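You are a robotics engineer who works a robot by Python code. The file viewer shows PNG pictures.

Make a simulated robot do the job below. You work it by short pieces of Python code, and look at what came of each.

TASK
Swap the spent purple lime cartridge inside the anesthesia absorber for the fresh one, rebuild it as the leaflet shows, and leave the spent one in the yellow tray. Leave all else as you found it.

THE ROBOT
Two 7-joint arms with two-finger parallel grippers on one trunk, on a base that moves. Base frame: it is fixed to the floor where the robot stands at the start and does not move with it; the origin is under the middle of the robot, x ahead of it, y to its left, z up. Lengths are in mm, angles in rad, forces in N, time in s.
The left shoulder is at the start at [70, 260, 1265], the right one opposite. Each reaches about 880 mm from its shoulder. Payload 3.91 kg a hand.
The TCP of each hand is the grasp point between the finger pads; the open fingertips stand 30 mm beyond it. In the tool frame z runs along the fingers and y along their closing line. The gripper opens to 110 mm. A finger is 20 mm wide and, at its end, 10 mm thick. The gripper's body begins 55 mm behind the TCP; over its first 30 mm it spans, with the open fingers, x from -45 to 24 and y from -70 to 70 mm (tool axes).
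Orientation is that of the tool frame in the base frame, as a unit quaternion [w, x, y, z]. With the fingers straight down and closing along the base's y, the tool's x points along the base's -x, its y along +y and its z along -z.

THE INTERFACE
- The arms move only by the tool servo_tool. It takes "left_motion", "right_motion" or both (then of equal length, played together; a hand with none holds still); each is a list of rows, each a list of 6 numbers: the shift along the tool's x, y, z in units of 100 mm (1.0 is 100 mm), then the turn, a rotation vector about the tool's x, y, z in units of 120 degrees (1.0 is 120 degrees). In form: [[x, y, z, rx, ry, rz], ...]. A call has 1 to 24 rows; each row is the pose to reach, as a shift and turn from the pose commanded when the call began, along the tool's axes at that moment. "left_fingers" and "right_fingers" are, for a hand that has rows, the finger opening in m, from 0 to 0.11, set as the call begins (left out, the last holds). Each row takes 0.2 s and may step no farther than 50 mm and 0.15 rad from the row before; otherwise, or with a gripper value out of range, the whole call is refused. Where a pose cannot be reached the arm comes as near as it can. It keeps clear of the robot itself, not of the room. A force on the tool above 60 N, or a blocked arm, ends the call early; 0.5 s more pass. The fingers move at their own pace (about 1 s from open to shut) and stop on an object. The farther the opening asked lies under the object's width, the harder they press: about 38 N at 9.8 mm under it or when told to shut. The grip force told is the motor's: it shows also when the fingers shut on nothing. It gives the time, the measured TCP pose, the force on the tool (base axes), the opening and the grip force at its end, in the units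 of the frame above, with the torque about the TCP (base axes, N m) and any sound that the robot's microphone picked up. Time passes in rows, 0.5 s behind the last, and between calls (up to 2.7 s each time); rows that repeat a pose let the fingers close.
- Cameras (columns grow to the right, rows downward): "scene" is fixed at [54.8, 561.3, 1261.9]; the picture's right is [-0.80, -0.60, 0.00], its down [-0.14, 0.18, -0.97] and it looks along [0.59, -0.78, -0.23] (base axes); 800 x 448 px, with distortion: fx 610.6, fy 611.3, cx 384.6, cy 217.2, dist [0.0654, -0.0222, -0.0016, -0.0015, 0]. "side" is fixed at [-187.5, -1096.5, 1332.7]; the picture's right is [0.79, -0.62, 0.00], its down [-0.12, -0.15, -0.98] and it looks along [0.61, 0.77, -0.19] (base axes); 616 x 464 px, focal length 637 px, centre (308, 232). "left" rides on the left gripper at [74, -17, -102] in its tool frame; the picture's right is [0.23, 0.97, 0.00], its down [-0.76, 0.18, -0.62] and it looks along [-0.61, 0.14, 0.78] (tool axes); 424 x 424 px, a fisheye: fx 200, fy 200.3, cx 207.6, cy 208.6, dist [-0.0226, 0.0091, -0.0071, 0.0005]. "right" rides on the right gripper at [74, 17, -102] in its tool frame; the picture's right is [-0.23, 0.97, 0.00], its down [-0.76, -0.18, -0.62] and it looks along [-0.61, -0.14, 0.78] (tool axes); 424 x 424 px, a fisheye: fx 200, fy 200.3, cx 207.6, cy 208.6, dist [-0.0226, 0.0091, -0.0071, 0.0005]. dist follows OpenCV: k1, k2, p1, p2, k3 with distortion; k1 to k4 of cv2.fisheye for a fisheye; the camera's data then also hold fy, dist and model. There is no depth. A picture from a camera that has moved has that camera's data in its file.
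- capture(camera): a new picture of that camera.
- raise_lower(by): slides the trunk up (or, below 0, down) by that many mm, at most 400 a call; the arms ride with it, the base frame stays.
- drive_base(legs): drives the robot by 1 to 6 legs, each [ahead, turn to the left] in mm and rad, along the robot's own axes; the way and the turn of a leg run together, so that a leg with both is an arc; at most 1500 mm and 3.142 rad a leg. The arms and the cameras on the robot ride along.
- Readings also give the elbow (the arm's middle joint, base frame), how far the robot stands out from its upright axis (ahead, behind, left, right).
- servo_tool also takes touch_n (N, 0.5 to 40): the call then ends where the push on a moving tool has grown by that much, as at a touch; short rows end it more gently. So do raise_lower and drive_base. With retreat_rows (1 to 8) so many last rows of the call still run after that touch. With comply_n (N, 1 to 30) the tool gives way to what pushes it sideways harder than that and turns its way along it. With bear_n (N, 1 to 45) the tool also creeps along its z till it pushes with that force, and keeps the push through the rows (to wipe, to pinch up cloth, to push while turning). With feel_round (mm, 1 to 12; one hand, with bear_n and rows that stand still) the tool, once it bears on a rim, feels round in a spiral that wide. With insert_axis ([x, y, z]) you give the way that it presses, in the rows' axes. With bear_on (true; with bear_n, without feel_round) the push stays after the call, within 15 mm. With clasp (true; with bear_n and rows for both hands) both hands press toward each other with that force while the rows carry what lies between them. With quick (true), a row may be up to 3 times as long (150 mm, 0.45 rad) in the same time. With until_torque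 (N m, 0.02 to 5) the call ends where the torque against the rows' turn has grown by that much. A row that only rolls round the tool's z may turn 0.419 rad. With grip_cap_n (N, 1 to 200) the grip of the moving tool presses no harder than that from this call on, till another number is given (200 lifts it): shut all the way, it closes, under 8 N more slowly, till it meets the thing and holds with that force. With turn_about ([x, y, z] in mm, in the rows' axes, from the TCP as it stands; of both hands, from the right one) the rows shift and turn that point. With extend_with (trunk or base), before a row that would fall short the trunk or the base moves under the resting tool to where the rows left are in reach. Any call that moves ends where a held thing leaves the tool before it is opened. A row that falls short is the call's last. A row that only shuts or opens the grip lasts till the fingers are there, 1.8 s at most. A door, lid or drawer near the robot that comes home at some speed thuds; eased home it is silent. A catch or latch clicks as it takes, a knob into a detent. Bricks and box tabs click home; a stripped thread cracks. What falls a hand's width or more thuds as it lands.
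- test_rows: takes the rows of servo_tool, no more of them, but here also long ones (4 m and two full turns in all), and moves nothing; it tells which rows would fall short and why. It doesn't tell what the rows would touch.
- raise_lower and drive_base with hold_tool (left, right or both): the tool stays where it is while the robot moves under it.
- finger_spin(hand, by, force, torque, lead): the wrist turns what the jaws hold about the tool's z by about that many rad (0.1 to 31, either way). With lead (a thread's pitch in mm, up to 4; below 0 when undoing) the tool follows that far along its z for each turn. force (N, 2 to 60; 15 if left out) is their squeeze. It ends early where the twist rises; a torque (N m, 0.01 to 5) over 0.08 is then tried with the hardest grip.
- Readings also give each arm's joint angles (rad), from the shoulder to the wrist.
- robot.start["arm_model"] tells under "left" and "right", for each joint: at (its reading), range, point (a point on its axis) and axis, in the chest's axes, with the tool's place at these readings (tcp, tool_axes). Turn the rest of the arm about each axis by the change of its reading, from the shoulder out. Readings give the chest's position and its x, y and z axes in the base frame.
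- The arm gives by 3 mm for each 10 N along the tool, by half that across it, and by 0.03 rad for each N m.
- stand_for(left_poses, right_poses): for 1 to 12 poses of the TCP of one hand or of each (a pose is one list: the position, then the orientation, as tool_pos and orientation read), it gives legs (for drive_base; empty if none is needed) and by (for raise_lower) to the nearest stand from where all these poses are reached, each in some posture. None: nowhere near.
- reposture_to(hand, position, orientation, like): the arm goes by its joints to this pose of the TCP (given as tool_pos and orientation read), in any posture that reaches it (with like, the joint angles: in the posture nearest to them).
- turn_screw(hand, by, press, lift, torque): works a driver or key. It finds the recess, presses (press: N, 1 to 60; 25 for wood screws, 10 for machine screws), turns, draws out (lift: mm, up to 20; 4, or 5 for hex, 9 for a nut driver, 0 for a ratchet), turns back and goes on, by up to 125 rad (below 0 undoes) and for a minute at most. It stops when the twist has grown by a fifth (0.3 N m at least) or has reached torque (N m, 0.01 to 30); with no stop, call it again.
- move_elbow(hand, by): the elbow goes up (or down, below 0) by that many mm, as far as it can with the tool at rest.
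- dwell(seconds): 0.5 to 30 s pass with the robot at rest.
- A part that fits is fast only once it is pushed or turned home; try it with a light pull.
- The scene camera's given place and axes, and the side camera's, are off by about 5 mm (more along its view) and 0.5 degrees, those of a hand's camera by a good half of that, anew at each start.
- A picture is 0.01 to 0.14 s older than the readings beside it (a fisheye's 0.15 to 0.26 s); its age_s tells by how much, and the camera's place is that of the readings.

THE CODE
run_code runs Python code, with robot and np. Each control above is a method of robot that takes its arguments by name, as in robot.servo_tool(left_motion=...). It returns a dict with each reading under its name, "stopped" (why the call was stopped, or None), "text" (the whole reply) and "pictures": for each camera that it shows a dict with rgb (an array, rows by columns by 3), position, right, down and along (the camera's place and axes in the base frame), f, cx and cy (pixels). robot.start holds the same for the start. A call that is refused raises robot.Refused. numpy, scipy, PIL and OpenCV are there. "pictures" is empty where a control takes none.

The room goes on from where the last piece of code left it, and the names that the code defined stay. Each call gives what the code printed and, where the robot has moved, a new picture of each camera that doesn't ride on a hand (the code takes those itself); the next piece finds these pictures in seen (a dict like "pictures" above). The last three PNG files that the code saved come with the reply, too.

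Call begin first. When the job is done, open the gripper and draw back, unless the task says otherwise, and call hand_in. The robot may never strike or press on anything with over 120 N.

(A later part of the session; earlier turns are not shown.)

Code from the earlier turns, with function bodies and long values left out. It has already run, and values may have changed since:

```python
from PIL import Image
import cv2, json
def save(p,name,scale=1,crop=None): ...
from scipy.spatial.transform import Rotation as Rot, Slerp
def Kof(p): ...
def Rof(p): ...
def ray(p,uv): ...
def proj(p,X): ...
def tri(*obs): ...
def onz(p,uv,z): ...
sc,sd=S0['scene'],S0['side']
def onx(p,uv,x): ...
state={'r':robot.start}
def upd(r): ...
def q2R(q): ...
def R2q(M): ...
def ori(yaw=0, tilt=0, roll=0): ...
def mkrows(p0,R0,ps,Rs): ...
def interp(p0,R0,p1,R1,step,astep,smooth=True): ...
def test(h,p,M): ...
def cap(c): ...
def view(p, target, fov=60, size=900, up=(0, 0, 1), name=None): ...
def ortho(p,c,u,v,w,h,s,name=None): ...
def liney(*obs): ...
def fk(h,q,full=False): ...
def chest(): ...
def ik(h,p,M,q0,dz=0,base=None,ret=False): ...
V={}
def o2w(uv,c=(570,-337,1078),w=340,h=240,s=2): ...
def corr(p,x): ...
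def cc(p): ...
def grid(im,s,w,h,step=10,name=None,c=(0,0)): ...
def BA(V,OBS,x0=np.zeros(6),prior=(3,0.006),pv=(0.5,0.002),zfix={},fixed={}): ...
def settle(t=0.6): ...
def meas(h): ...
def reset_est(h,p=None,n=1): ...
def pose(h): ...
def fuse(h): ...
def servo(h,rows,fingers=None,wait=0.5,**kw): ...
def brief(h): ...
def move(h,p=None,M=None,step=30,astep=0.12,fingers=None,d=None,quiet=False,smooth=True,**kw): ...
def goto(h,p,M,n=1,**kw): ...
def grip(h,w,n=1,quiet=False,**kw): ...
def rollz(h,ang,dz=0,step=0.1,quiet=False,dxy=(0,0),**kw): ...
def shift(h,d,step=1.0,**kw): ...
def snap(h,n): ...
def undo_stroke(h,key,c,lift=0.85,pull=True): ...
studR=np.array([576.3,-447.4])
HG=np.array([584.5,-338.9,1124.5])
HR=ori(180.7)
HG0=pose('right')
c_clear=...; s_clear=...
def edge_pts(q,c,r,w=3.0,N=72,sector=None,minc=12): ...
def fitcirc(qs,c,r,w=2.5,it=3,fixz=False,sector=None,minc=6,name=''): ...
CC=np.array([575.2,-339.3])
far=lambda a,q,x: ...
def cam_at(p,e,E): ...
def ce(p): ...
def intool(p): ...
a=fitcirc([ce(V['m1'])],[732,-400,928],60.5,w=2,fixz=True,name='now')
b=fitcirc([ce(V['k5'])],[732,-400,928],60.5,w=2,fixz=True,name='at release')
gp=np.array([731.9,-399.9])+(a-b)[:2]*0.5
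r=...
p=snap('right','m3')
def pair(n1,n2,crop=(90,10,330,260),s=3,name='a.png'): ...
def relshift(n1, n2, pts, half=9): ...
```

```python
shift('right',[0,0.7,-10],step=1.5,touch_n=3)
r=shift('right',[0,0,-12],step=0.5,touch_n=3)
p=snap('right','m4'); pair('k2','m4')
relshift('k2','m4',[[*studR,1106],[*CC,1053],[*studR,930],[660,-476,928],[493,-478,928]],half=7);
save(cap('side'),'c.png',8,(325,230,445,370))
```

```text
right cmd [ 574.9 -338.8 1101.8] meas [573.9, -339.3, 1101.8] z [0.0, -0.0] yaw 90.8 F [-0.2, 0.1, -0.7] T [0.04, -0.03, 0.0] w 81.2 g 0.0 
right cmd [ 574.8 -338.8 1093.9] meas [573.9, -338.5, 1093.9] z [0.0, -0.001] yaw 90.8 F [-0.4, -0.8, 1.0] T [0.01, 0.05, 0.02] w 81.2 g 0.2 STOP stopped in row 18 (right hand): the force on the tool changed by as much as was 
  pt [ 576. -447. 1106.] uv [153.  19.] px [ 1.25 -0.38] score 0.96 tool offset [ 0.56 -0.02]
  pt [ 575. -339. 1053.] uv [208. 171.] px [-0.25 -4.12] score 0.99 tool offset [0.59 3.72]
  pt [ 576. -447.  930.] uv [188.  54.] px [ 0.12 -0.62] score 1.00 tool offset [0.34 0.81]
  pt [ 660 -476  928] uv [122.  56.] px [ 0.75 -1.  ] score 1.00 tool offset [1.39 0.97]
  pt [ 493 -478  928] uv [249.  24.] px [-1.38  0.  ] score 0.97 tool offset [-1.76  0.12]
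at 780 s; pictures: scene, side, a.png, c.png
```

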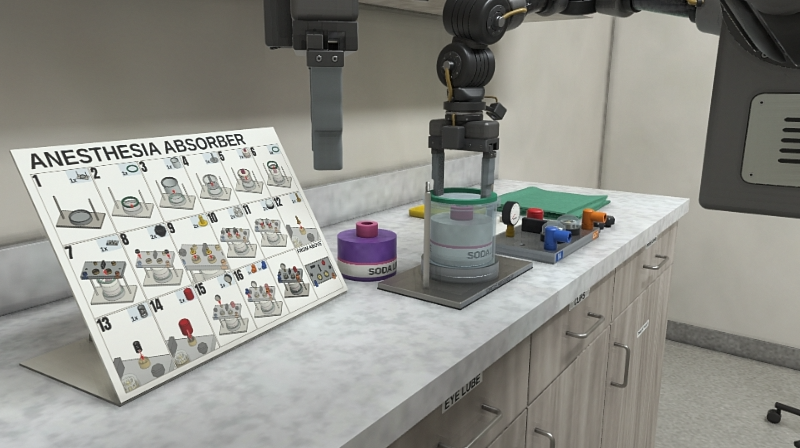

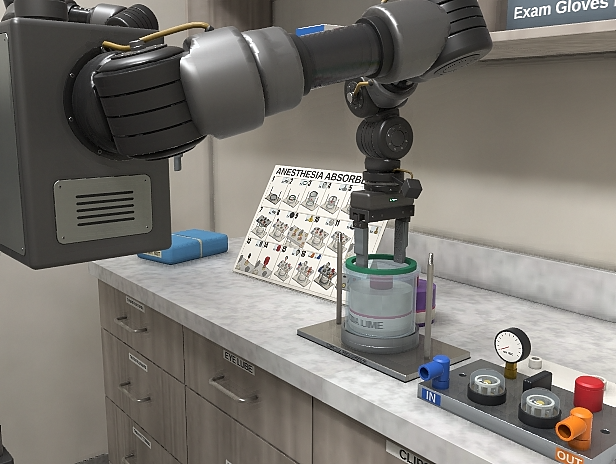

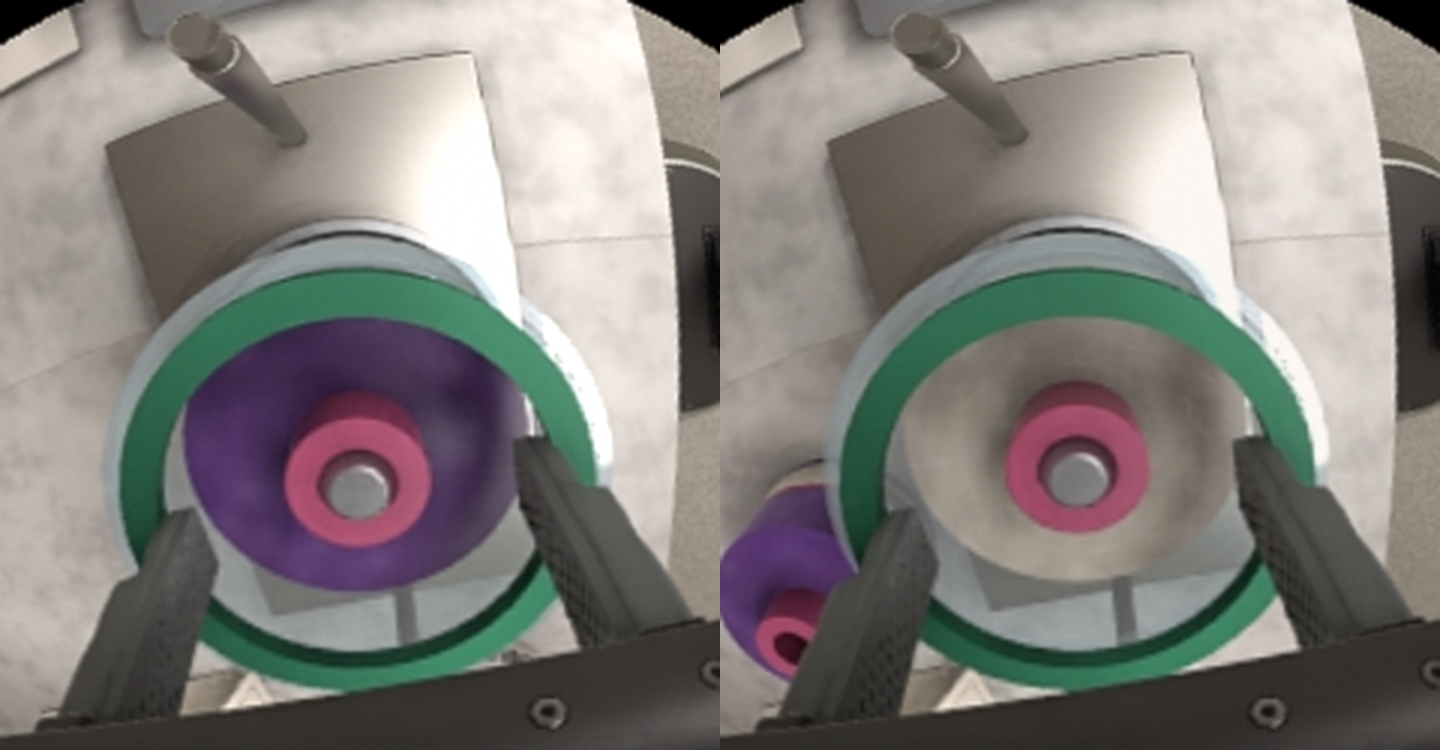

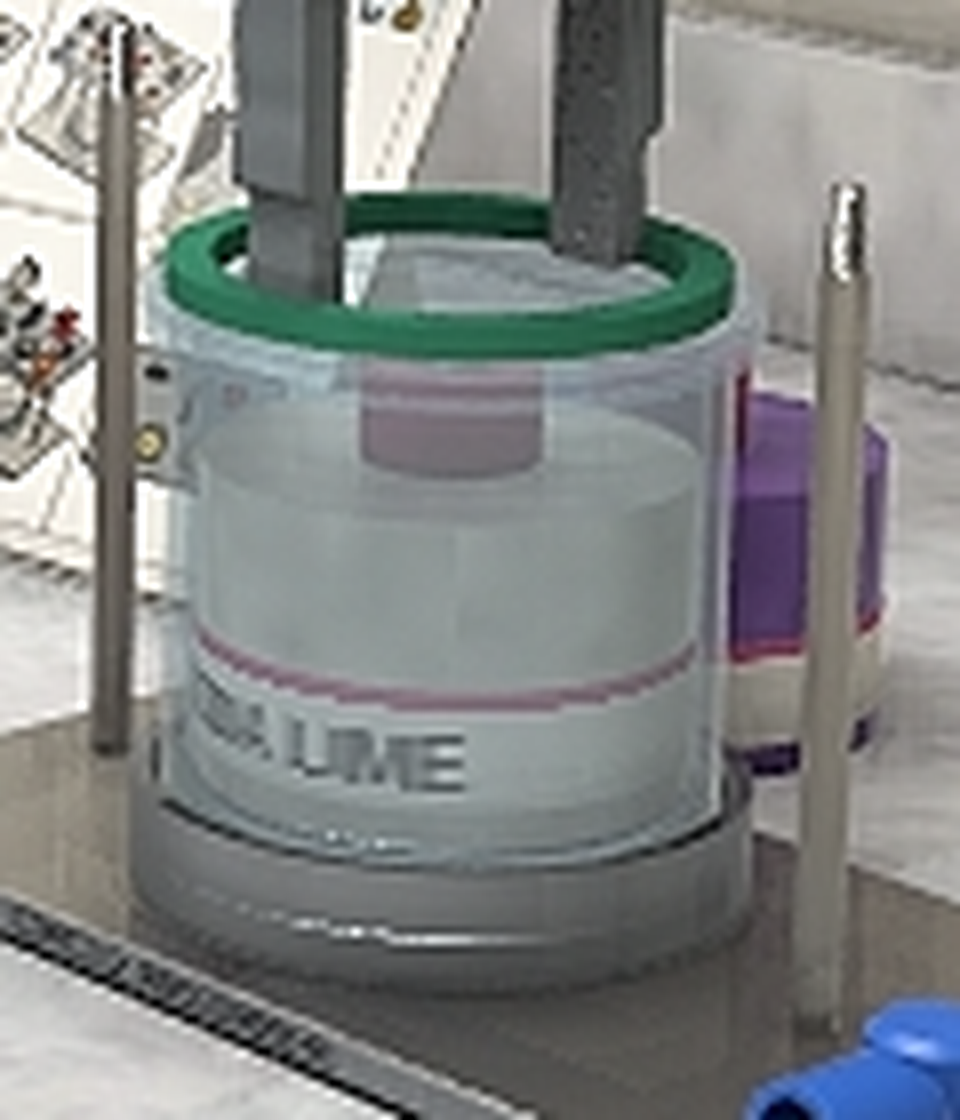

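```python
def green_ext(p,box):
    x0,y0,x1,y1=box; S=10
    im=cv2.resize(np.asarray(p['rgb'])[y0:y1,x0:x1].astype(np.float32),None,fx=S,fy=S,interpolation=cv2.INTER_CUBIC)
    g=(im[...,1]-im[...,0])/(im[...,1]+im[...,0]+20); m=g>0.2
    ys,xs=np.nonzero(m); return np.array([xs.min(),xs.max(),ys.min(),ys.max()])/S+[x0,x0,y0,y0],m
def gcmp():
    a,m1=green_ext(s_clear,(340,245,425,282)); b=np.mean([green_ext(cap('side'),(340,245,425,282))[0] for i in range(3)],0); print('side',a,b,(b-a)*1.7)
    a,m2=green_ext(c_clear,(425,180,500,210)); c2=cap('scene'); b,m3=green_ext(c2,(425,180,500,210)); print('scene',a,b,(b-a)*1.7)
    ims=[np.array(Image.fromarray(p['rgb']).crop((420,175,510,225)).resize((900,500),Image.LANCZOS)) for p in (c_clear,c2)]
    Image.fromarray(np.vstack(ims)).save('b.png')
gcmp()
```

```text
side [346.3 416.6 256.3 274.8] [345.8  416.3  254.4  274.73] [-0.85 -0.51 -3.23 -0.11]
scene [431.4 499.9 189.5 209.9] [431.2 499.9 188.4 209.9] [-0.34  0.   -1.87  0.  ]
at 780 s; pictures: b.png
```

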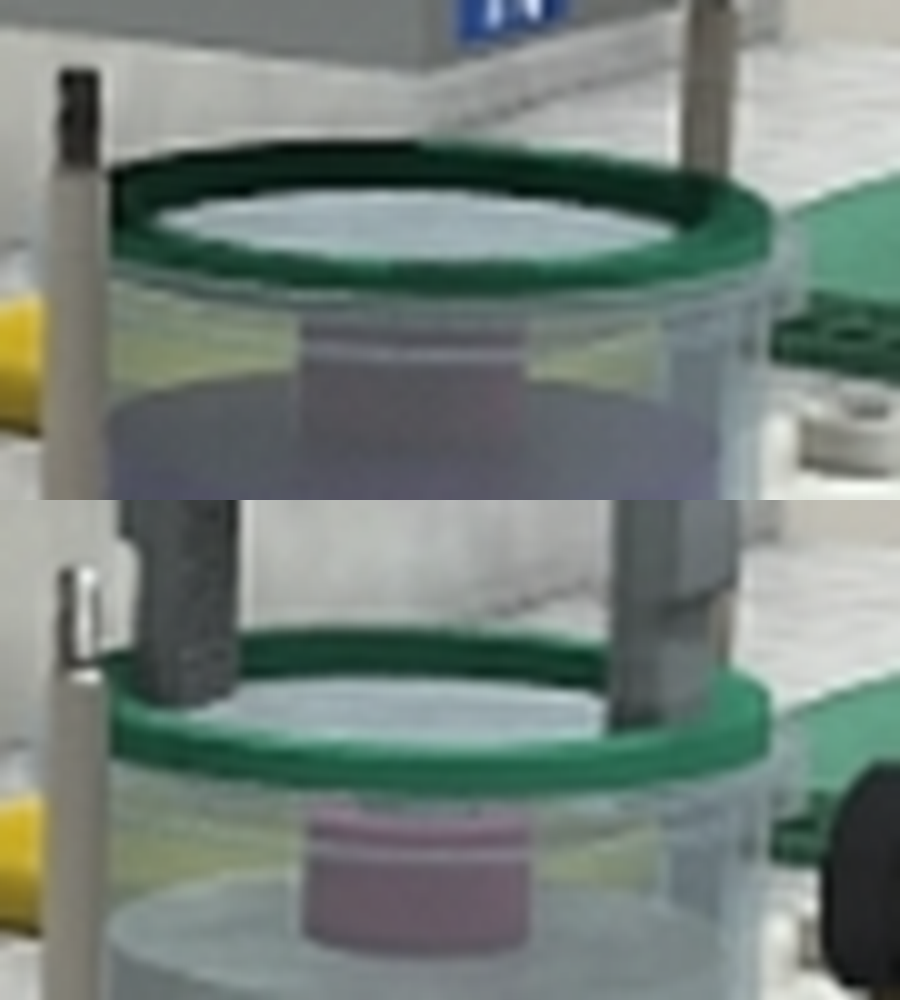

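```python
shift('right',[0,0,1.5],step=0.75)
shift('right',[0.3,-0.8,0],step=0.5)
r=shift('right',[0,0,-7],step=0.35,touch_n=3)
gcmp()
```

```text
right cmd [ 574.9 -338.9 1095.2] meas [575.6, -339.7, 1095.0] z [0.0, -0.001] yaw 90.8 F [-0.2, -0.8, 0.0] T [0.03, -0.01, 0.0] w 81.2 g 0.0 
right cmd [ 575.2 -339.7 1095.1] meas [575.6, -339.8, 1094.9] z [0.0, -0.001] yaw 90.8 F [0.8, 0.2, 0.5] T [-0.01, -0.02, 0.01] w 81.2 g 0.1 
right cmd [ 575.5 -339.7 1091.6] meas [577.0, -339.8, 1091.6] z [0.0, -0.001] yaw 90.8 F [0.2, 0.3, 0.8] T [-0.01, 0.04, -0.01] w 81.2 g 0.0 STOP stopped in row 15 (right hand): the force on the tool changed by as much as was 
side [346.3 416.6 256.3 274.8] [346.2  416.7  256.27 274.8 ] [-0.17  0.17 -0.06  0.  ]
scene [431.4 499.9 189.5 209.9] [431.3 499.9 189.5 209.9] [-0.17  0.    0.    0.  ]
at 786 s; pictures: scene, side, b.png
```

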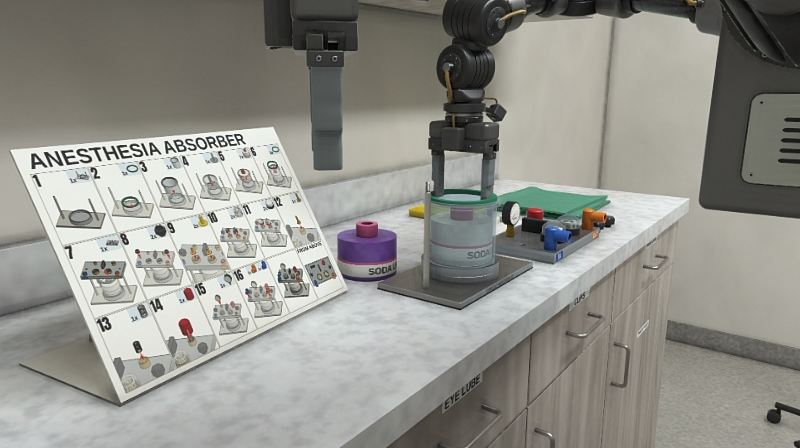

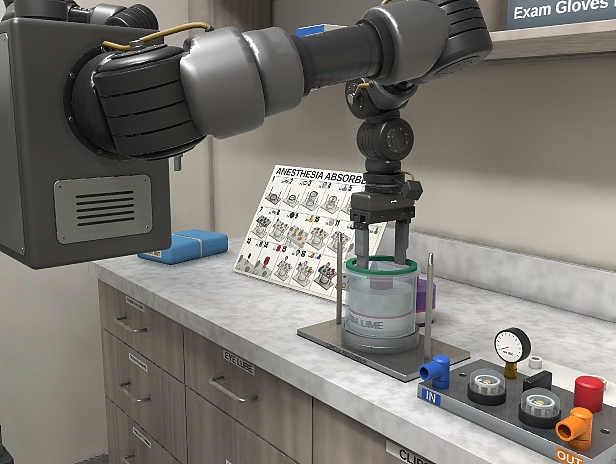

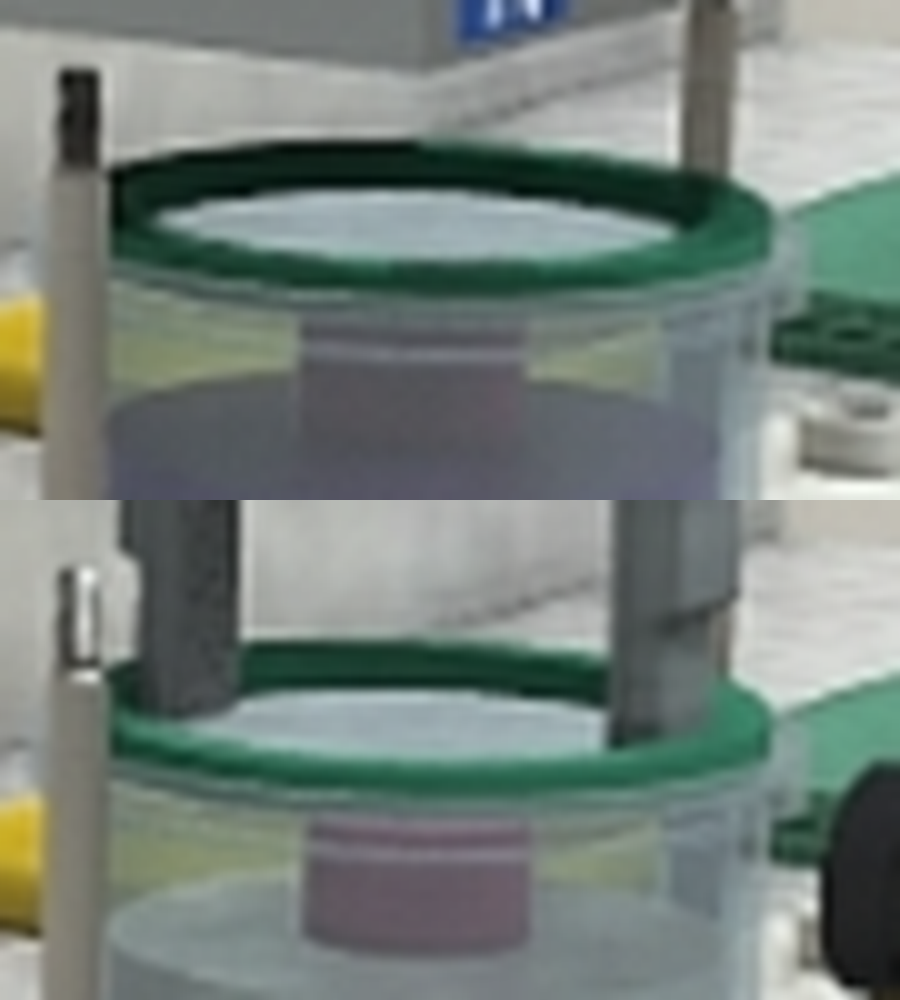

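```python
grip('right',0.066,n=5)
shift('right',[0,0,50],step=4)
gcmp()
goto('right',[575,-345,1170],ori(180.6),n=0,fingers=0.030)
goto('right',[561.3,-649,1160],ori(180.6),n=0)
goto('right',[561.3,-649,1060],ori(180.6))
goto('right',[561.3,-649,1010],ori(180.6),step=10)
r=move('right',[561.3,-649,973.8],ori(180.6),step=3,touch_n=4)
p=snap('right','h12'); pair('h11','h12',crop=(40,50,380,260),s=2)
hc=np.array([561.3,-649])-HG[:2]; hz=940-1091
hpts=[[624+hc[0],-398.3+hc[1],1127+hz],[studR[0]+hc[0],studR[1]+hc[1],940],[651.5+hc[0],-468+hc[1],940],[649.7+hc[0],-209.4+hc[1],940],[624.5+hc[0],-338.5+hc[1],1121+hz]]
relshift('h11','h12',hpts,half=12);
```

```text
right cmd [ 575.5 -339.7 1091.6] meas [577.3, -339.6, 1091.4] z [0.0, -0.001] yaw 90.8 F [0.5, -0.4, -0.5] T [0.02, -0.01, 0.03] w 66.2 g 0.1 
right cmd [ 575.2 -339.6 1141.9] meas [573.6, -339.1, 1142.3] z [0.0, -0.002] yaw 90.8 F [-0.3, 0.0, 0.2] T [-0.01, -0.02, 0.01] w 66.2 g 0.1 
side [346.3 416.6 256.3 274.8] [346.2  416.73 256.2  274.9 ] [-0.17  0.23 -0.17  0.17]
scene [431.4 499.9 189.5 209.9] [431.2 499.9 189.5 209.9] [-0.34  0.    0.    0.  ]
right cmd [ 575.1 -345.  1170.1] meas [575.5, -345.3, 1170.2] z [0.0, -0.0] yaw -179.4 F [-0.4, 0.0, 0.1] T [-0.02, -0.01, 0.03] w 30.2 g 0.0 
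right cmd [ 561.5 -648.7 1161.2] meas [562.0, -647.8, 1164.6] z [0.0, 0.0] yaw -179.4 F [-0.3, 0.7, -1.3] T [-0.01, -0.01, 0.02] w 30.2 g 0.1 
right cmd [ 561.  -648.7 1060.3] meas [560.0, -647.6, 1061.5] z [0.0, 0.0] yaw -179.4 F [-0.4, 0.1, 0.5] T [0.01, -0.01, -0.01] w 30.2 g 0.1 
right cmd [ 561.6 -649.1 1009.8] meas [562.8, -649.6, 1008.9] z [0.0, 0.0] yaw -179.4 F [-0.9, 0.1, 0.0] T [0.0, 0.0, 0.02] w 30.2 g 0.0 
right cmd [ 561.3 -649.   973.8] meas [561.2, -649.3, 973.9] z [0.0, 0.0] yaw -179.4 F [-0.4, -0.5, -0.3] T [-0.01, 0.01, 0.0] w 30.2 g 0.1 
  pt [ 601. -708.  976.] uv [299. 128.] px [-3.62  2.25] score 0.99 tool offset [ 1.14 -2.33]
  pt [ 553. -758.  940.] uv [332. 165.] px [-0.12  0.5 ] score 1.00 tool offset [ 0.49 -0.08]
  pt [ 628. -778.  940.] uv [353.  80.] px [-0.12 -0.25] score 1.00 tool offset [-0.2  -0.13]
  pt [ 626. -520.  940.] uv [ 52. 148.] px [-1.38  2.  ] score 0.98 tool offset [ 1.   -2.92]
  pt [ 601. -649.  970.] uv [194. 141.] px [-1.75  1.62] score 0.99 tool offset [ 0.73 -1.2 ]
at 809 s; pictures: scene, side, b.png, a.png
```

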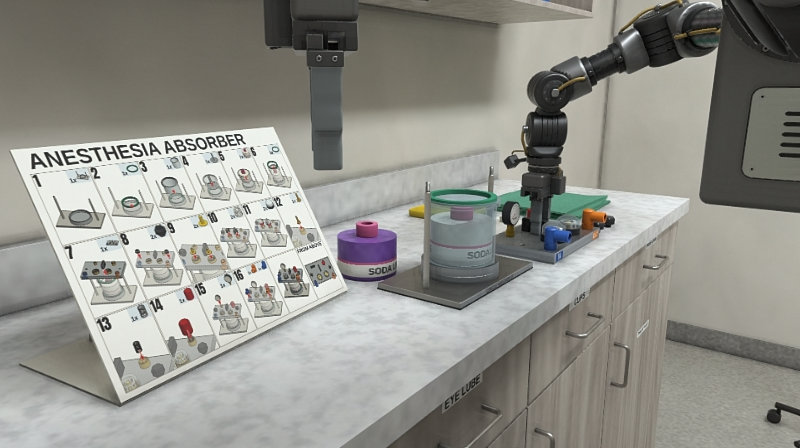

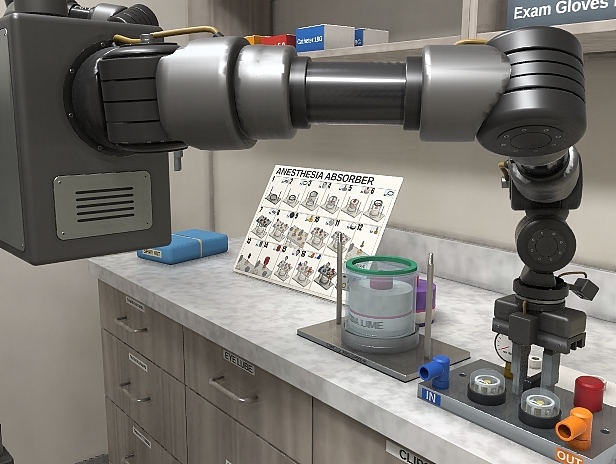

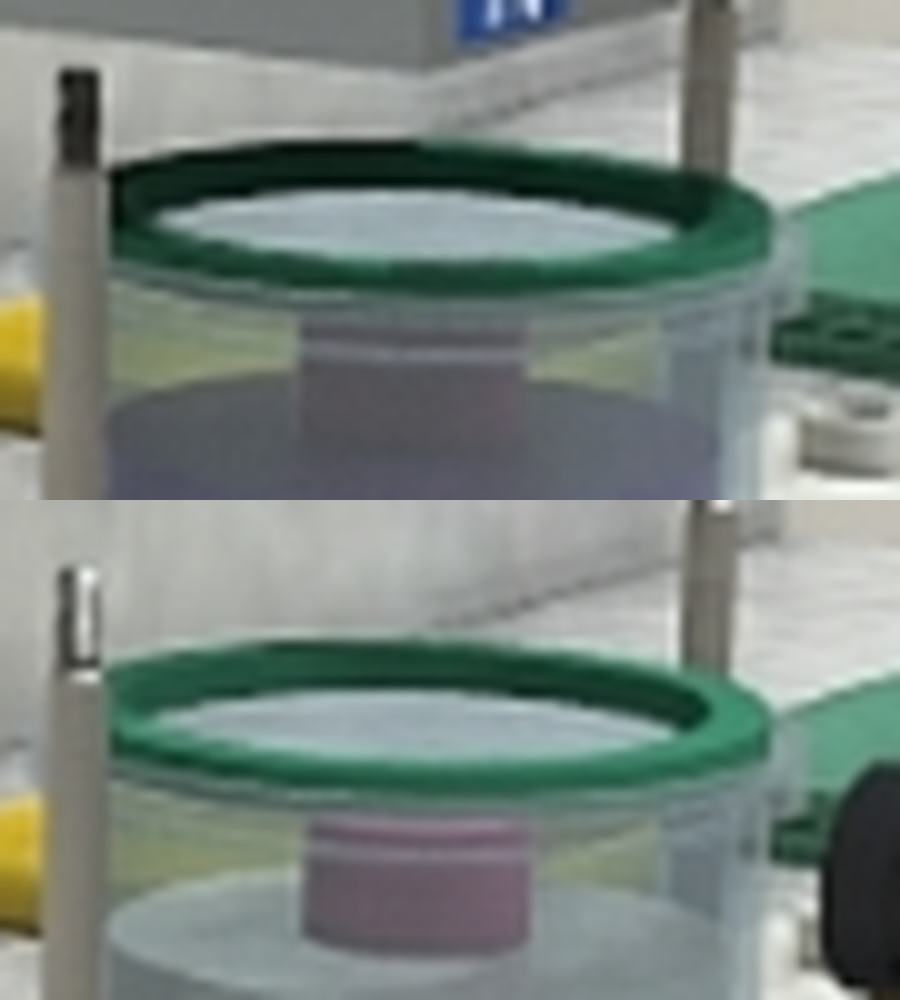

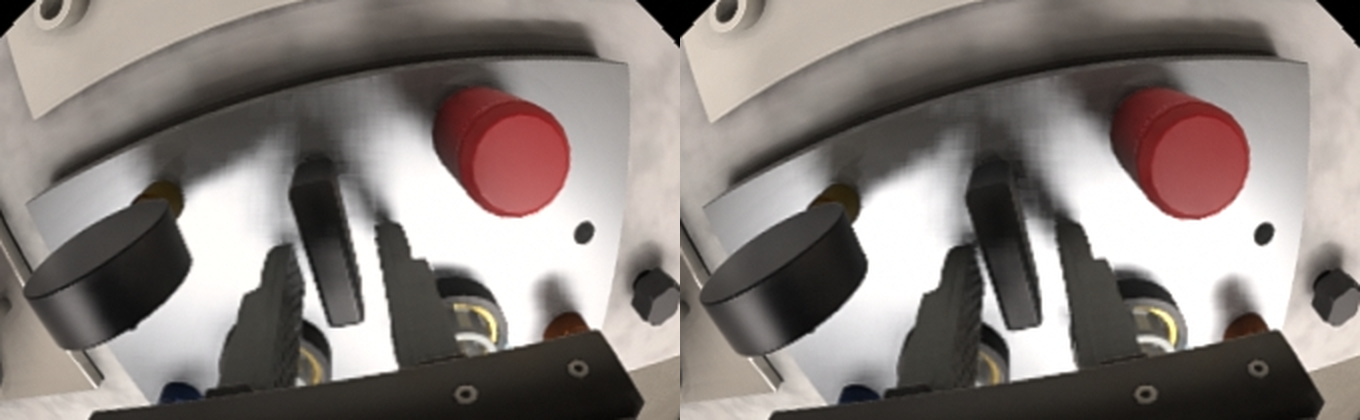

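```python
shift('right',[-0.6,1.0,0],step=0.6)
grip('right',0.0,n=7,grip_cap_n=200)
shift('right',[0,0,10],step=0.8)
shift('right',[0,0,30],step=3)
p=snap('right','h13'); pair('h10','h13',crop=(40,50,380,260),s=2)
# head features in the tool's frame (at first grip)
e0,E0=HG0
HF=np.array([[624,-398.3,1127],[*studR,1091],[651.5,-468,1091],[649.7,-209.4,1091],[624.5,-338.5,1121],[624.5,-279,1098],[540.3,-379.5,1103],[520.8,-443.9,1095]])
HFt=(HF-e0)@E0
def match(n1,n2,uv,half=9,m=6):
    g=[cv2.GaussianBlur(cv2.cvtColor(np.asarray((V[n] if isinstance(n,str) else n)['rgb']),cv2.COLOR_RGB2GRAY).astype(np.float32),(0,0),0.6) for n in (n1,n2)]; S=8
    A=cv2.resize(cv2.getRectSubPix(g[0],(2*half+1,2*half+1),tuple(map(float,uv))),None,fx=S,fy=S,interpolation=cv2.INTER_CUBIC)
    B=cv2.resize(cv2.getRectSubPix(g[1],(2*(half+m)+1,2*(half+m)+1),tuple(map(float,uv))),None,fx=S,fy=S,interpolation=cv2.INTER_CUBIC)
    c=cv2.matchTemplate(B,A,cv2.TM_CCOEFF_NORMED); _,mx,_,loc=cv2.minMaxLoc(c); return np.array(loc)/S-m,mx
q=cam_at(V['h10'],np.zeros(3),np.eye(3)); U=proj(q,HFt)
for ref in ('h8','h10'):
  for X,uv in zip(HF,U): print(ref,X,np.round(uv),match(ref,'h13',uv,half=14 if X[2]>1120 else 8))
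```

```text
right cmd [ 560.6 -648.   973.7] meas [559.9, -647.5, 973.2] z [0.0, 0.0] yaw -179.5 F [0.3, 0.2, 0.2] T [-0.02, 0.0, 0.01] w 30.2 g 0.1 
right cmd [ 560.6 -648.   973.7] meas [560.0, -647.8, 973.1] z [0.0, 0.0] yaw -179.5 F [0.1, 0.0, 0.3] T [0.08, 0.03, 0.03] w 13.7 g 37.9 
right cmd [ 560.8 -648.   984.2] meas [562.4, -648.5, 983.7] z [0.001, 0.0] yaw -179.5 F [-0.4, 0.2, -13.0] T [0.02, -0.14, 0.04] w 13.7 g 38.3 
right cmd [ 560.8 -648.1 1014.8] meas [560.6, -648.5, 1014.7] z [0.001, -0.0] yaw -179.5 F [-0.4, 0.1, -13.8] T [0.02, -0.15, 0.02] w 13.7 g 37.5 
h8 [ 624.  -398.3 1127. ] [299. 129.] (array([6.  , 2.12]), 0.974905252456665)
h8 [ 576.3 -447.4 1091. ] [332. 164.] (array([0.62, 0.5 ]), 0.9965851306915283)
h8 [ 651.5 -468.  1091. ] [353.  80.] (array([ 0.75, -0.25]), 0.9580709934234619)
h8 [ 649.7 -209.4 1091. ] [ 52. 148.] (array([-0.38, -6.  ]), 0.0499422550201416)
h8 [ 624.5 -338.5 1121. ] [194. 140.] (array([-0.38,  1.12]), 0.9859970211982727)
h8 [ 624.5 -279.  1098. ] [119. 151.] (array([-0.62,  0.88]), 0.883288562297821)
h8 [ 540.3 -379.5 1103. ] [265. 218.] (array([0.38, 1.  ]), 0.9966481328010559)
h8 [ 520.8 -443.9 1095. ] [323. 215.] (array([1.  , 0.12]), 0.962785005569458)
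h10 [ 624.  -398.3 1127. ] [299. 129.] (array([ 2.88, -1.12]), 0.9823236465454102)
h10 [ 576.3 -447.4 1091. ] [332. 164.] (array([0.62, 0.5 ]), 0.9987538456916809)
h10 [ 651.5 -468.  1091. ] [353.  80.] (array([0.62, 0.12]), 0.9842321276664734)
h10 [ 649.7 -209.4 1091. ] [ 52. 148.] (array([ 0.75, -0.25]), 0.9386922121047974)
h10 [ 624.5 -338.5 1121. ] [194. 140.] (array([-0.12,  0.75]), 0.9961336851119995)
h10 [ 624.5 -279.  1098. ] [119. 151.] (array([-0.75,  1.  ]), 0.9775004982948303)
h10 [ 540.3 -379.5 1103. ] [265. 218.] (array([0.38, 1.  ]), 0.9974502921104431)
h10 [ 520.8 -443.9 1095. ] [323. 215.] (array([0.38, 0.5 ]), 0.9836118817329407)
at 820 s; pictures: scene, side, a.png
```

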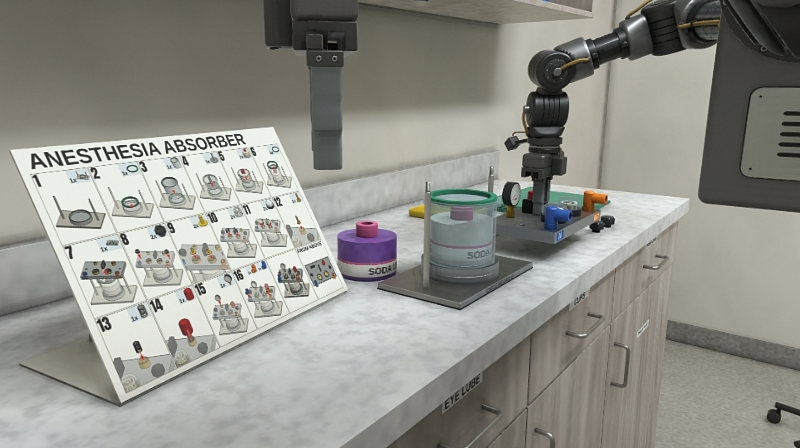

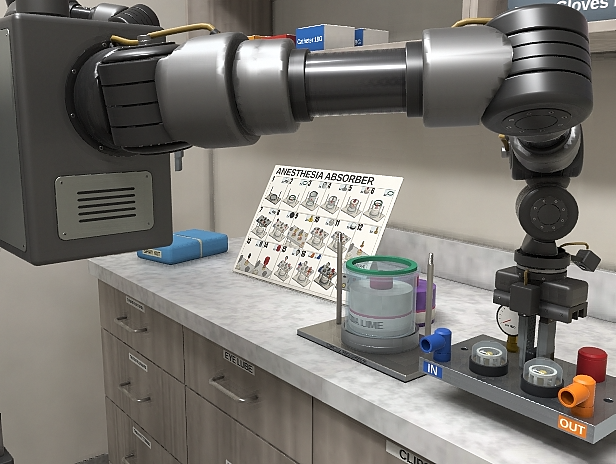

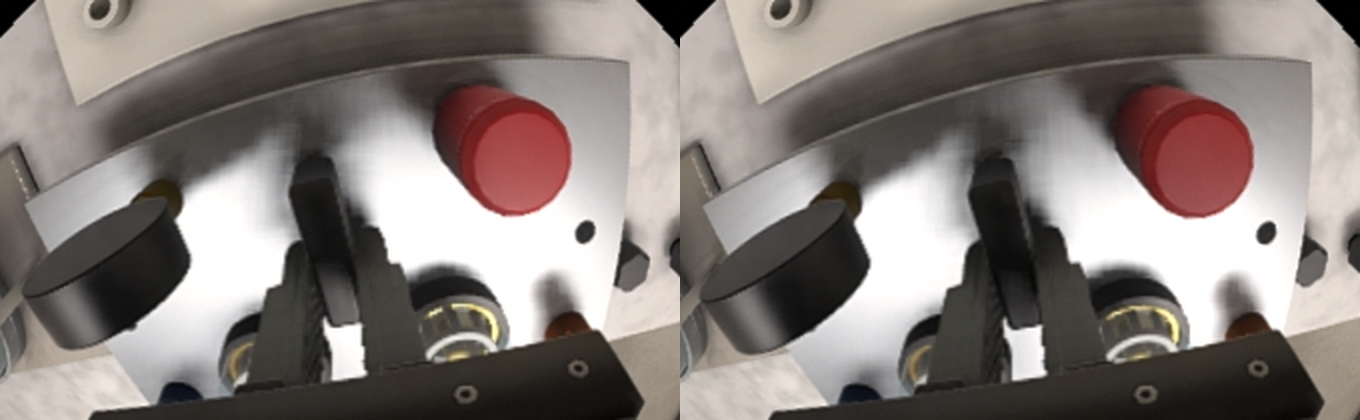

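```python
goto('right',[562,-650,1198],HR,step=15,n=0)
goto('right',[585,-339,1198],HR,step=15)
goto('right',[585.2,-338.9,1170.2],HR,step=4,touch_n=5)
HW=np.array([[502.9,-469.7,1081],[499.9,-210.3,1081],[651.5,-468,1081],[649.7,-209.4,1081],[490,-236.3,1120],[490,-443.9,1120],[624,-398.3,1120],[616,-279,1139]])
def headcmp(refs,dz,pts=None):
    A=[];b=[]
    for nm,ref in refs:
        now=cap(nm)
        for X,uv in pts[nm]:
            d,sc_=match(ref,now,uv,half=6,m=4); X=np.array(X,float)+[0,0,dz]
            J=np.array([(proj(ref,X+e)-proj(ref,X))[0] for e in np.eye(3)]).T
            rr=X-np.array([575,-339,X[2]]); Jy=J@np.cross([0,0,1],rr)
            print('  ',nm,uv,d,round(sc_,2))
            if sc_>0.85: A.append(np.c_[J,Jy]); b.append(d)
    A=np.vstack(A); b=np.concatenate(b); x=np.linalg.lstsq(A,b,rcond=None)[0]
    print('offset xyz',x[:3],'yaw deg %.2f'%np.degrees(x[3]),'res',np.abs(A@x-b).max().round(2)); return x
ims=[np.array(Image.fromarray(p['rgb']).crop((280,170,490,290)).resize((1050,600),Image.LANCZOS)) for p in (s_clear,cap('side'))]
Image.fromarray(np.vstack(ims)).save('a.png')
ims=[np.array(Image.fromarray(p['rgb']).crop((360,100,570,220)).resize((1050,600),Image.LANCZOS)) for p in (c_clear,cap('scene'))]
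Image.fromarray(np.vstack(ims)).save('b.png')
```

```text
right cmd [ 562.1 -649.8 1198.6] meas [562.5, -649.3, 1196.6] z [-0.0, -0.0] yaw -179.3 F [0.1, 0.1, -12.8] T [0.0, -0.14, -0.01] w 13.7 g 38.0 
right cmd [ 585.2 -338.8 1197.9] meas [585.9, -338.2, 1193.9] z [-0.001, -0.0] yaw -179.3 F [-0.2, 0.2, -12.8] T [-0.01, -0.15, -0.05] w 13.7 g 37.4 
right cmd [ 585.1 -339.  1170.6] meas [584.8, -339.5, 1168.5] z [-0.0, -0.001] yaw -179.3 F [-0.3, 0.1, -13.4] T [0.01, -0.12, 0.0] w 13.7 g 37.8
at 834 s; pictures: scene, side, a.png, b.png
```

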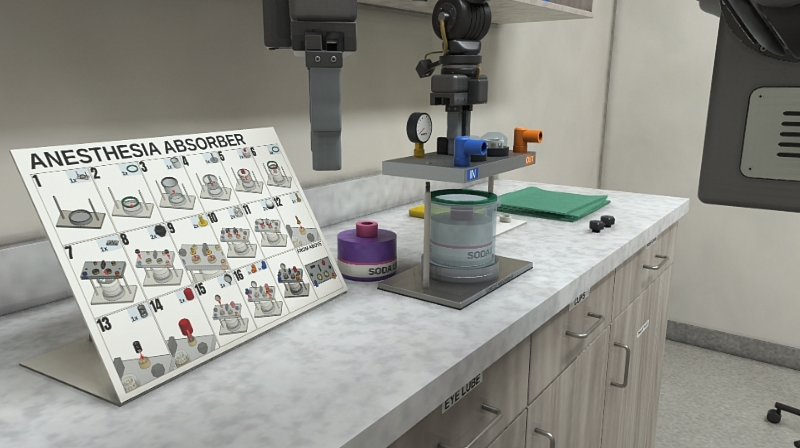

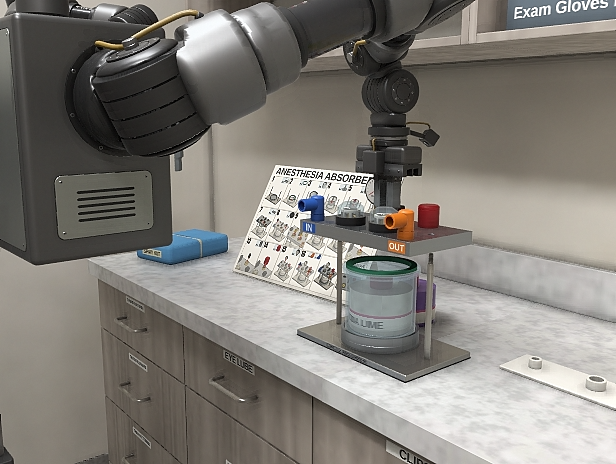

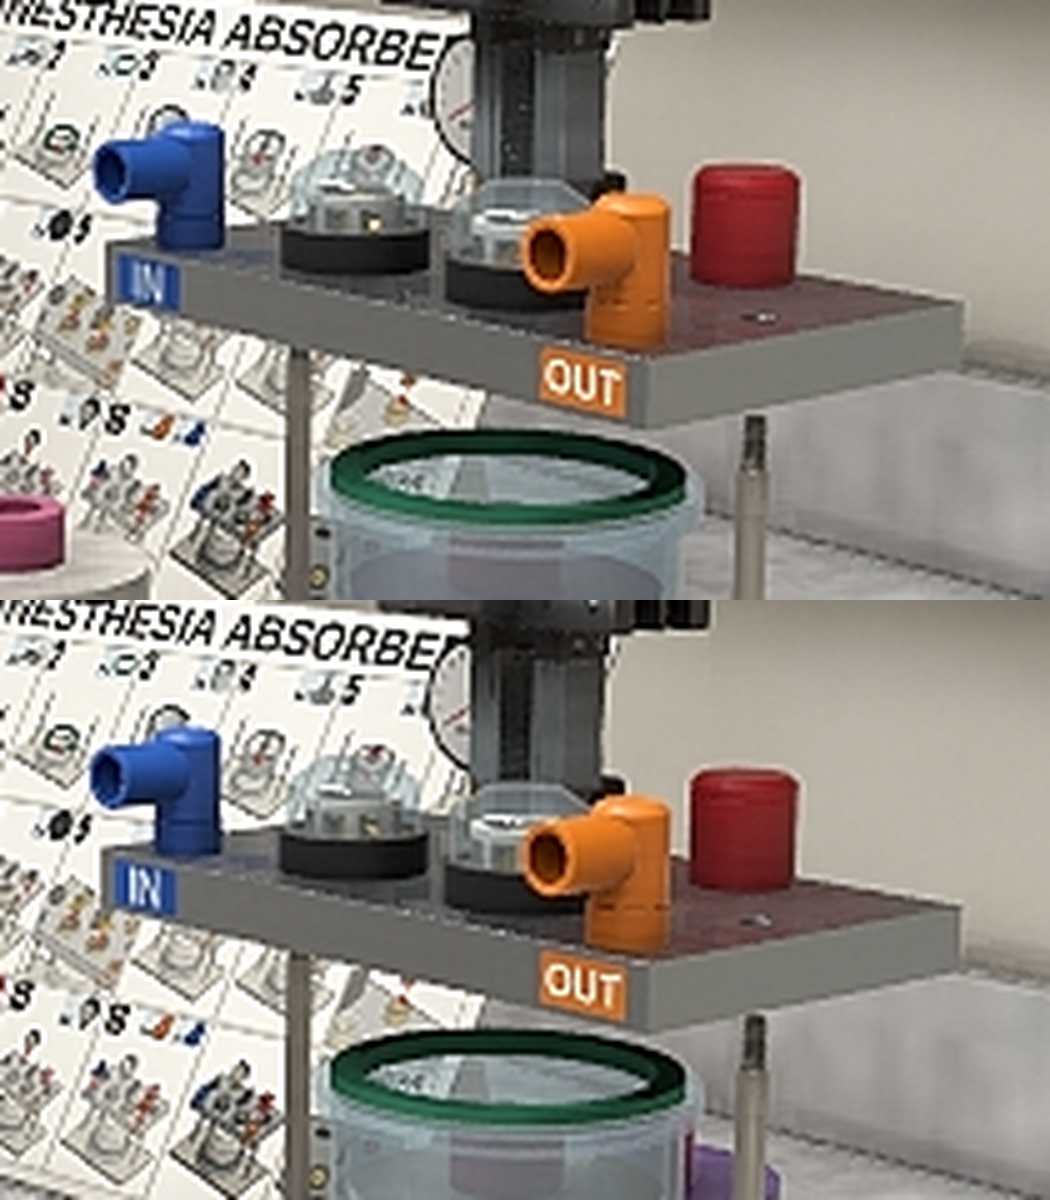

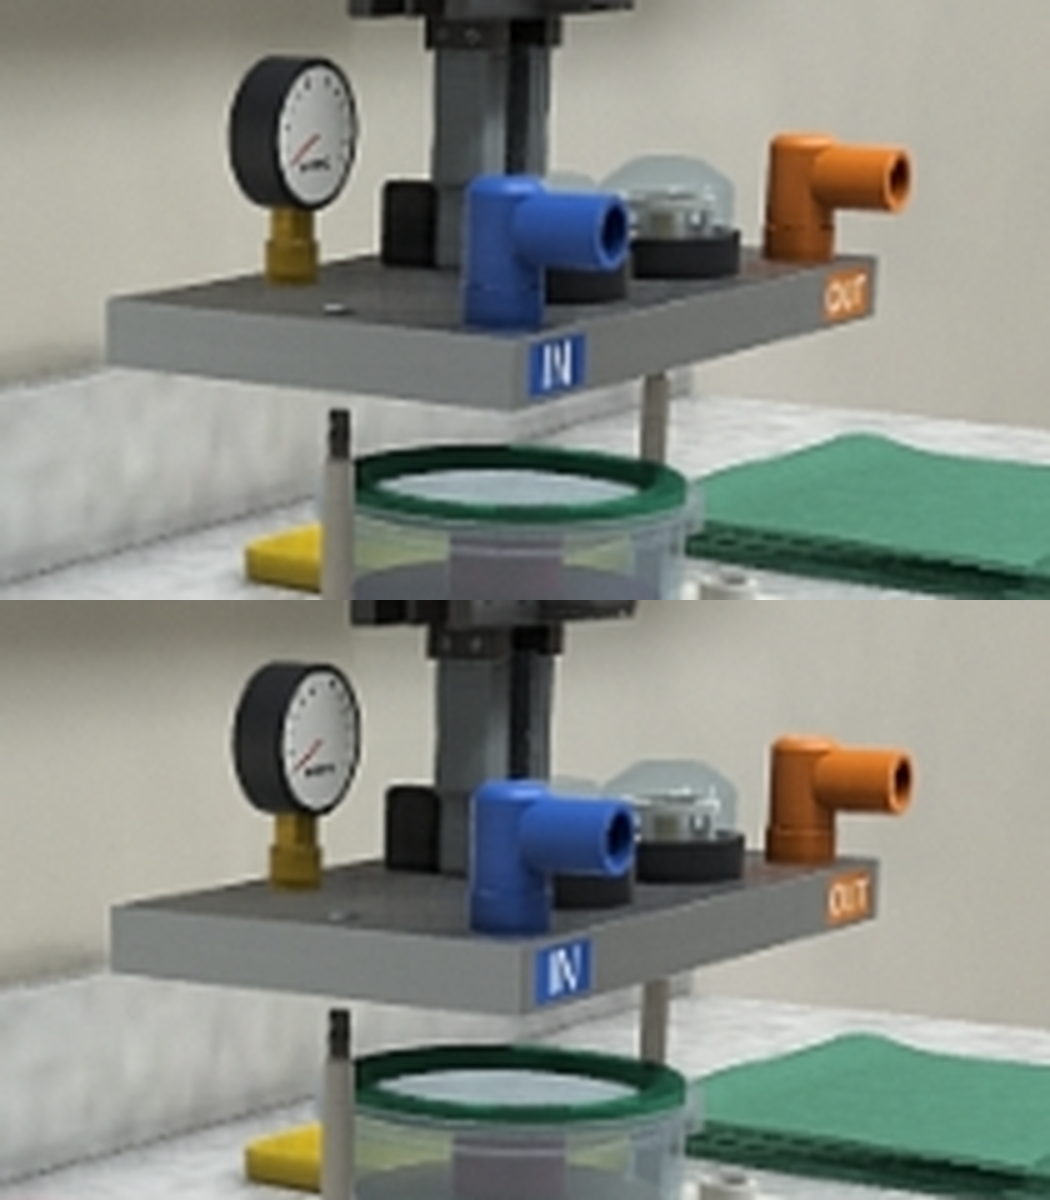

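```python
def match2(a,b,uv,uv2,half=6,m=4):
    g=[cv2.GaussianBlur(np.asarray(n['rgb']).astype(np.float32),(0,0),0.7) for n in (a,b)]; S=8
    A=cv2.resize(cv2.getRectSubPix(g[0],(2*half+1,2*half+1),tuple(map(float,uv))),None,fx=S,fy=S,interpolation=cv2.INTER_CUBIC)
    B=cv2.resize(cv2.getRectSubPix(g[1],(2*(half+m)+1,2*(half+m)+1),tuple(map(float,uv2))),None,fx=S,fy=S,interpolation=cv2.INTER_CUBIC)
    c=cv2.matchTemplate(B,A,cv2.TM_CCOEFF_NORMED); _,mx,_,loc=cv2.minMaxLoc(c); return np.array(loc)/S-m,mx
FEAT=dict(side=[([500,-222,1081],(309,253)),([503,-452,1081],(396,276)),([490,-444,1120],(390,252)),([490,-236,1120],(305,231)),([624,-398,1110],(428,238))],
          scene=[([500,-222,1081],(470,203)),([503,-452,1081],(527,186)),([490,-444,1120],(535,163)),([490,-236,1120],(479,178)),([616,-279,1139],(422,155))])
def headoff(dz,nows=None,verbose=False):
    A=[];b=[]
    for nm,ref in (('side',sd),('scene',sc)):
        now=cap(nm) if nows is None else nows[nm]
        for X,uv in FEAT[nm]:
            X=np.array(X,float); X2=X+[0,0,dz]; uv=np.array(uv,float); uv2=uv+(proj(ref,X2)-proj(ref,X))[0]
            d,s_=match2(ref,now,uv,uv2,half=7)
            J=np.array([(proj(ref,X2+e)-proj(ref,X2))[0] for e in np.eye(3)]).T
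            rr=X-np.array([575,-339,1081]); Jr=np.array([J@np.cross(e,rr) for e in np.eye(3)]).T
            if verbose: print('  ',nm,uv,d,round(s_,2))
            if s_>0.8: A.append(np.c_[J,Jr]); b.append(d)
    A=np.vstack(A+[np.c_[np.zeros((3,3)),np.eye(3)*10]]); b=np.concatenate(b+[np.zeros(3)]); x=np.linalg.lstsq(A,b,rcond=None)[0]
    print('offset xy',x[:2],'z %.1f'%(x[2]+dz),'rot deg',np.degrees(x[3:]),'res',np.abs(A@x-b).max().round(2),'n',(len(b)-3)//2); return x
headoff(45,dict(side=s_clear,scene=c_clear)); x=headoff(44,verbose=True)
```

```text
offset xy [0.34 0.56] z 46.4 rot deg [0.02 0.4  0.02] res 0.38 n 8
   side [309. 253.] [-0.38 -0.75] 0.89
   side [396. 276.] [ 0.   -1.25] 0.96
   side [390. 252.] [ 0.12 -1.25] 0.96
   side [305. 231.] [-0.38 -1.  ] 0.94
   side [428. 238.] [ 0.5 -0.5] 0.74
   scene [470. 203.] [ 1.12 -0.62] 0.94
   scene [527. 186.] [ 0.5  -1.62] 0.77
   scene [535. 163.] [ 0.25 -1.  ] 0.99
   scene [479. 178.] [ 0.75 -0.5 ] 0.94
   scene [422. 155.] [ 0.   -0.38] 0.9
offset xy [-0.81  0.1 ] z 45.1 rot deg [-0.18  0.37  0.28] res 0.35 n 8
at 834 s; pictures: none, as the robot has not moved
```

```python
p0,R0=pose('right')
move('right',p0+[0.55,-0.1,-7],Rot.from_rotvec(np.radians([0.1,-0.33,-0.25])).as_matrix()@R0,step=1.2,touch_n=4)
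x=headoff(38)
r=shift('right',[-x[0]*0.7,-x[1]*0.7,-12],step=0.6,touch_n=4)
if not r['stopped']:
    x=headoff(26)
    r=shift('right',[0,0,-14],step=0.7,touch_n=4)
if not r['stopped']:
    x=headoff(12)
    r=shift('right',[0,0,-16],step=0.7,touch_n=5)
x=headoff(state['right_tool_pos'][2]-1123.7)
```

```text
right cmd [ 585.7 -339.4 1163.7] meas [586.0, -341.3, 1160.7] z [0.006, 0.001] yaw -179.6 F [-0.3, -0.1, -12.0] T [0.0, -0.13, 0.05] w 13.7 g 37.4 
offset xy [ 0.86 -1.39] z 37.8 rot deg [ 0.1  -0.32 -0.18] res 0.81 n 9
right cmd [ 585.  -338.6 1151.9] meas [583.9, -339.9, 1148.9] z [0.006, 0.001] yaw -179.6 F [0.8, 0.2, -13.9] T [0.01, -0.14, -0.02] w 13.7 g 38.1 
offset xy [-0.52 -0.06] z 25.8 rot deg [ 0.11 -0.4  -0.26] res 0.49 n 8
right cmd [ 584.9 -338.4 1145.9] meas [584.3, -337.7, 1143.5] z [0.007, 0.001] yaw -179.6 F [0.6, -3.2, -12.1] T [-0.06, -0.08, 0.02] w 13.7 g 38.6 STOP stopped in row 13 (right hand): the force on the tool changed by as much as was 
offset xy [0.29 0.45] z 19.8 rot deg [ 0.02 -0.12 -0.23] res 0.61 n 9
at 845 s; pictures: scene, side
```

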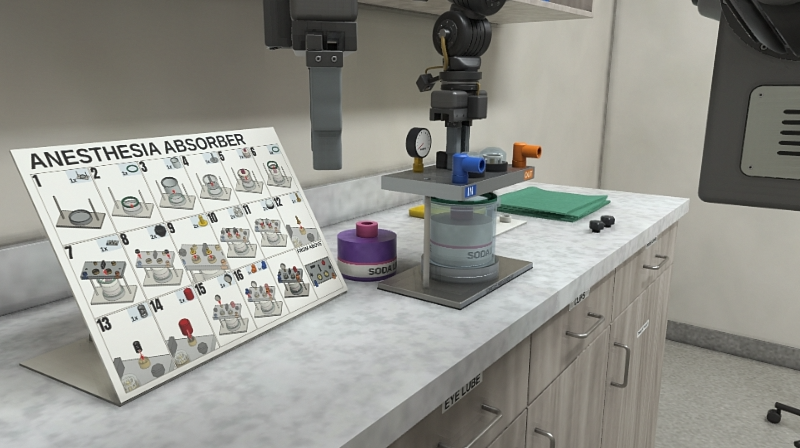

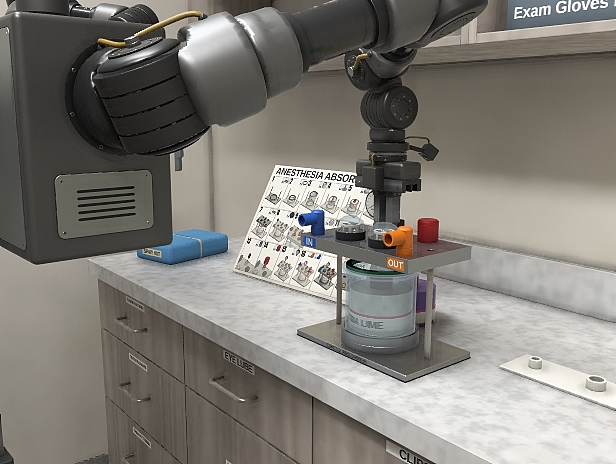

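```python
shift('right',[0,-0.7,0],step=0.7)
r=shift('right',[0,0,-9],step=0.5,touch_n=6)
x=headoff(state['right_tool_pos'][2]-1123.7)
if not r['stopped']:
    F=np.array(state['right_force'])
    r=shift('right',[F[0]*0.12,F[1]*0.12,-15],step=0.65,touch_n=6)
    x=headoff(state['right_tool_pos'][2]-1123.7)
```

```text
right cmd [ 584.8 -339.  1146.4] meas [584.5, -337.8, 1143.6] z [0.007, 0.001] yaw -179.6 F [-0.6, -0.4, -11.7] T [0.0, -0.12, 0.0] w 13.7 g 37.7 
right cmd [ 584.8 -338.8 1137.5] meas [584.9, -337.9, 1134.2] z [0.007, 0.0] yaw -179.6 F [-0.2, -0.7, -11.9] T [0.04, -0.15, -0.02] w 13.7 g 38.1 
offset xy [-0.08 -0.18] z 10.7 rot deg [ 0.12 -0.3  -0.32] res 0.61 n 8
right cmd [ 584.9 -338.7 1130.9] meas [585.6, -338.0, 1128.4] z [0.007, 0.0] yaw -179.6 F [-0.7, -1.0, -12.3] T [-0.12, -0.11, 0.05] w 13.7 g 38.3 STOP stopped in row 11 (right hand): the force on the tool changed by as much as was 
offset xy [0.49 0.26] z 5.4 rot deg [ 0.   -0.28 -0.08] res 0.64 n 10
at 853 s; pictures: scene, side
```

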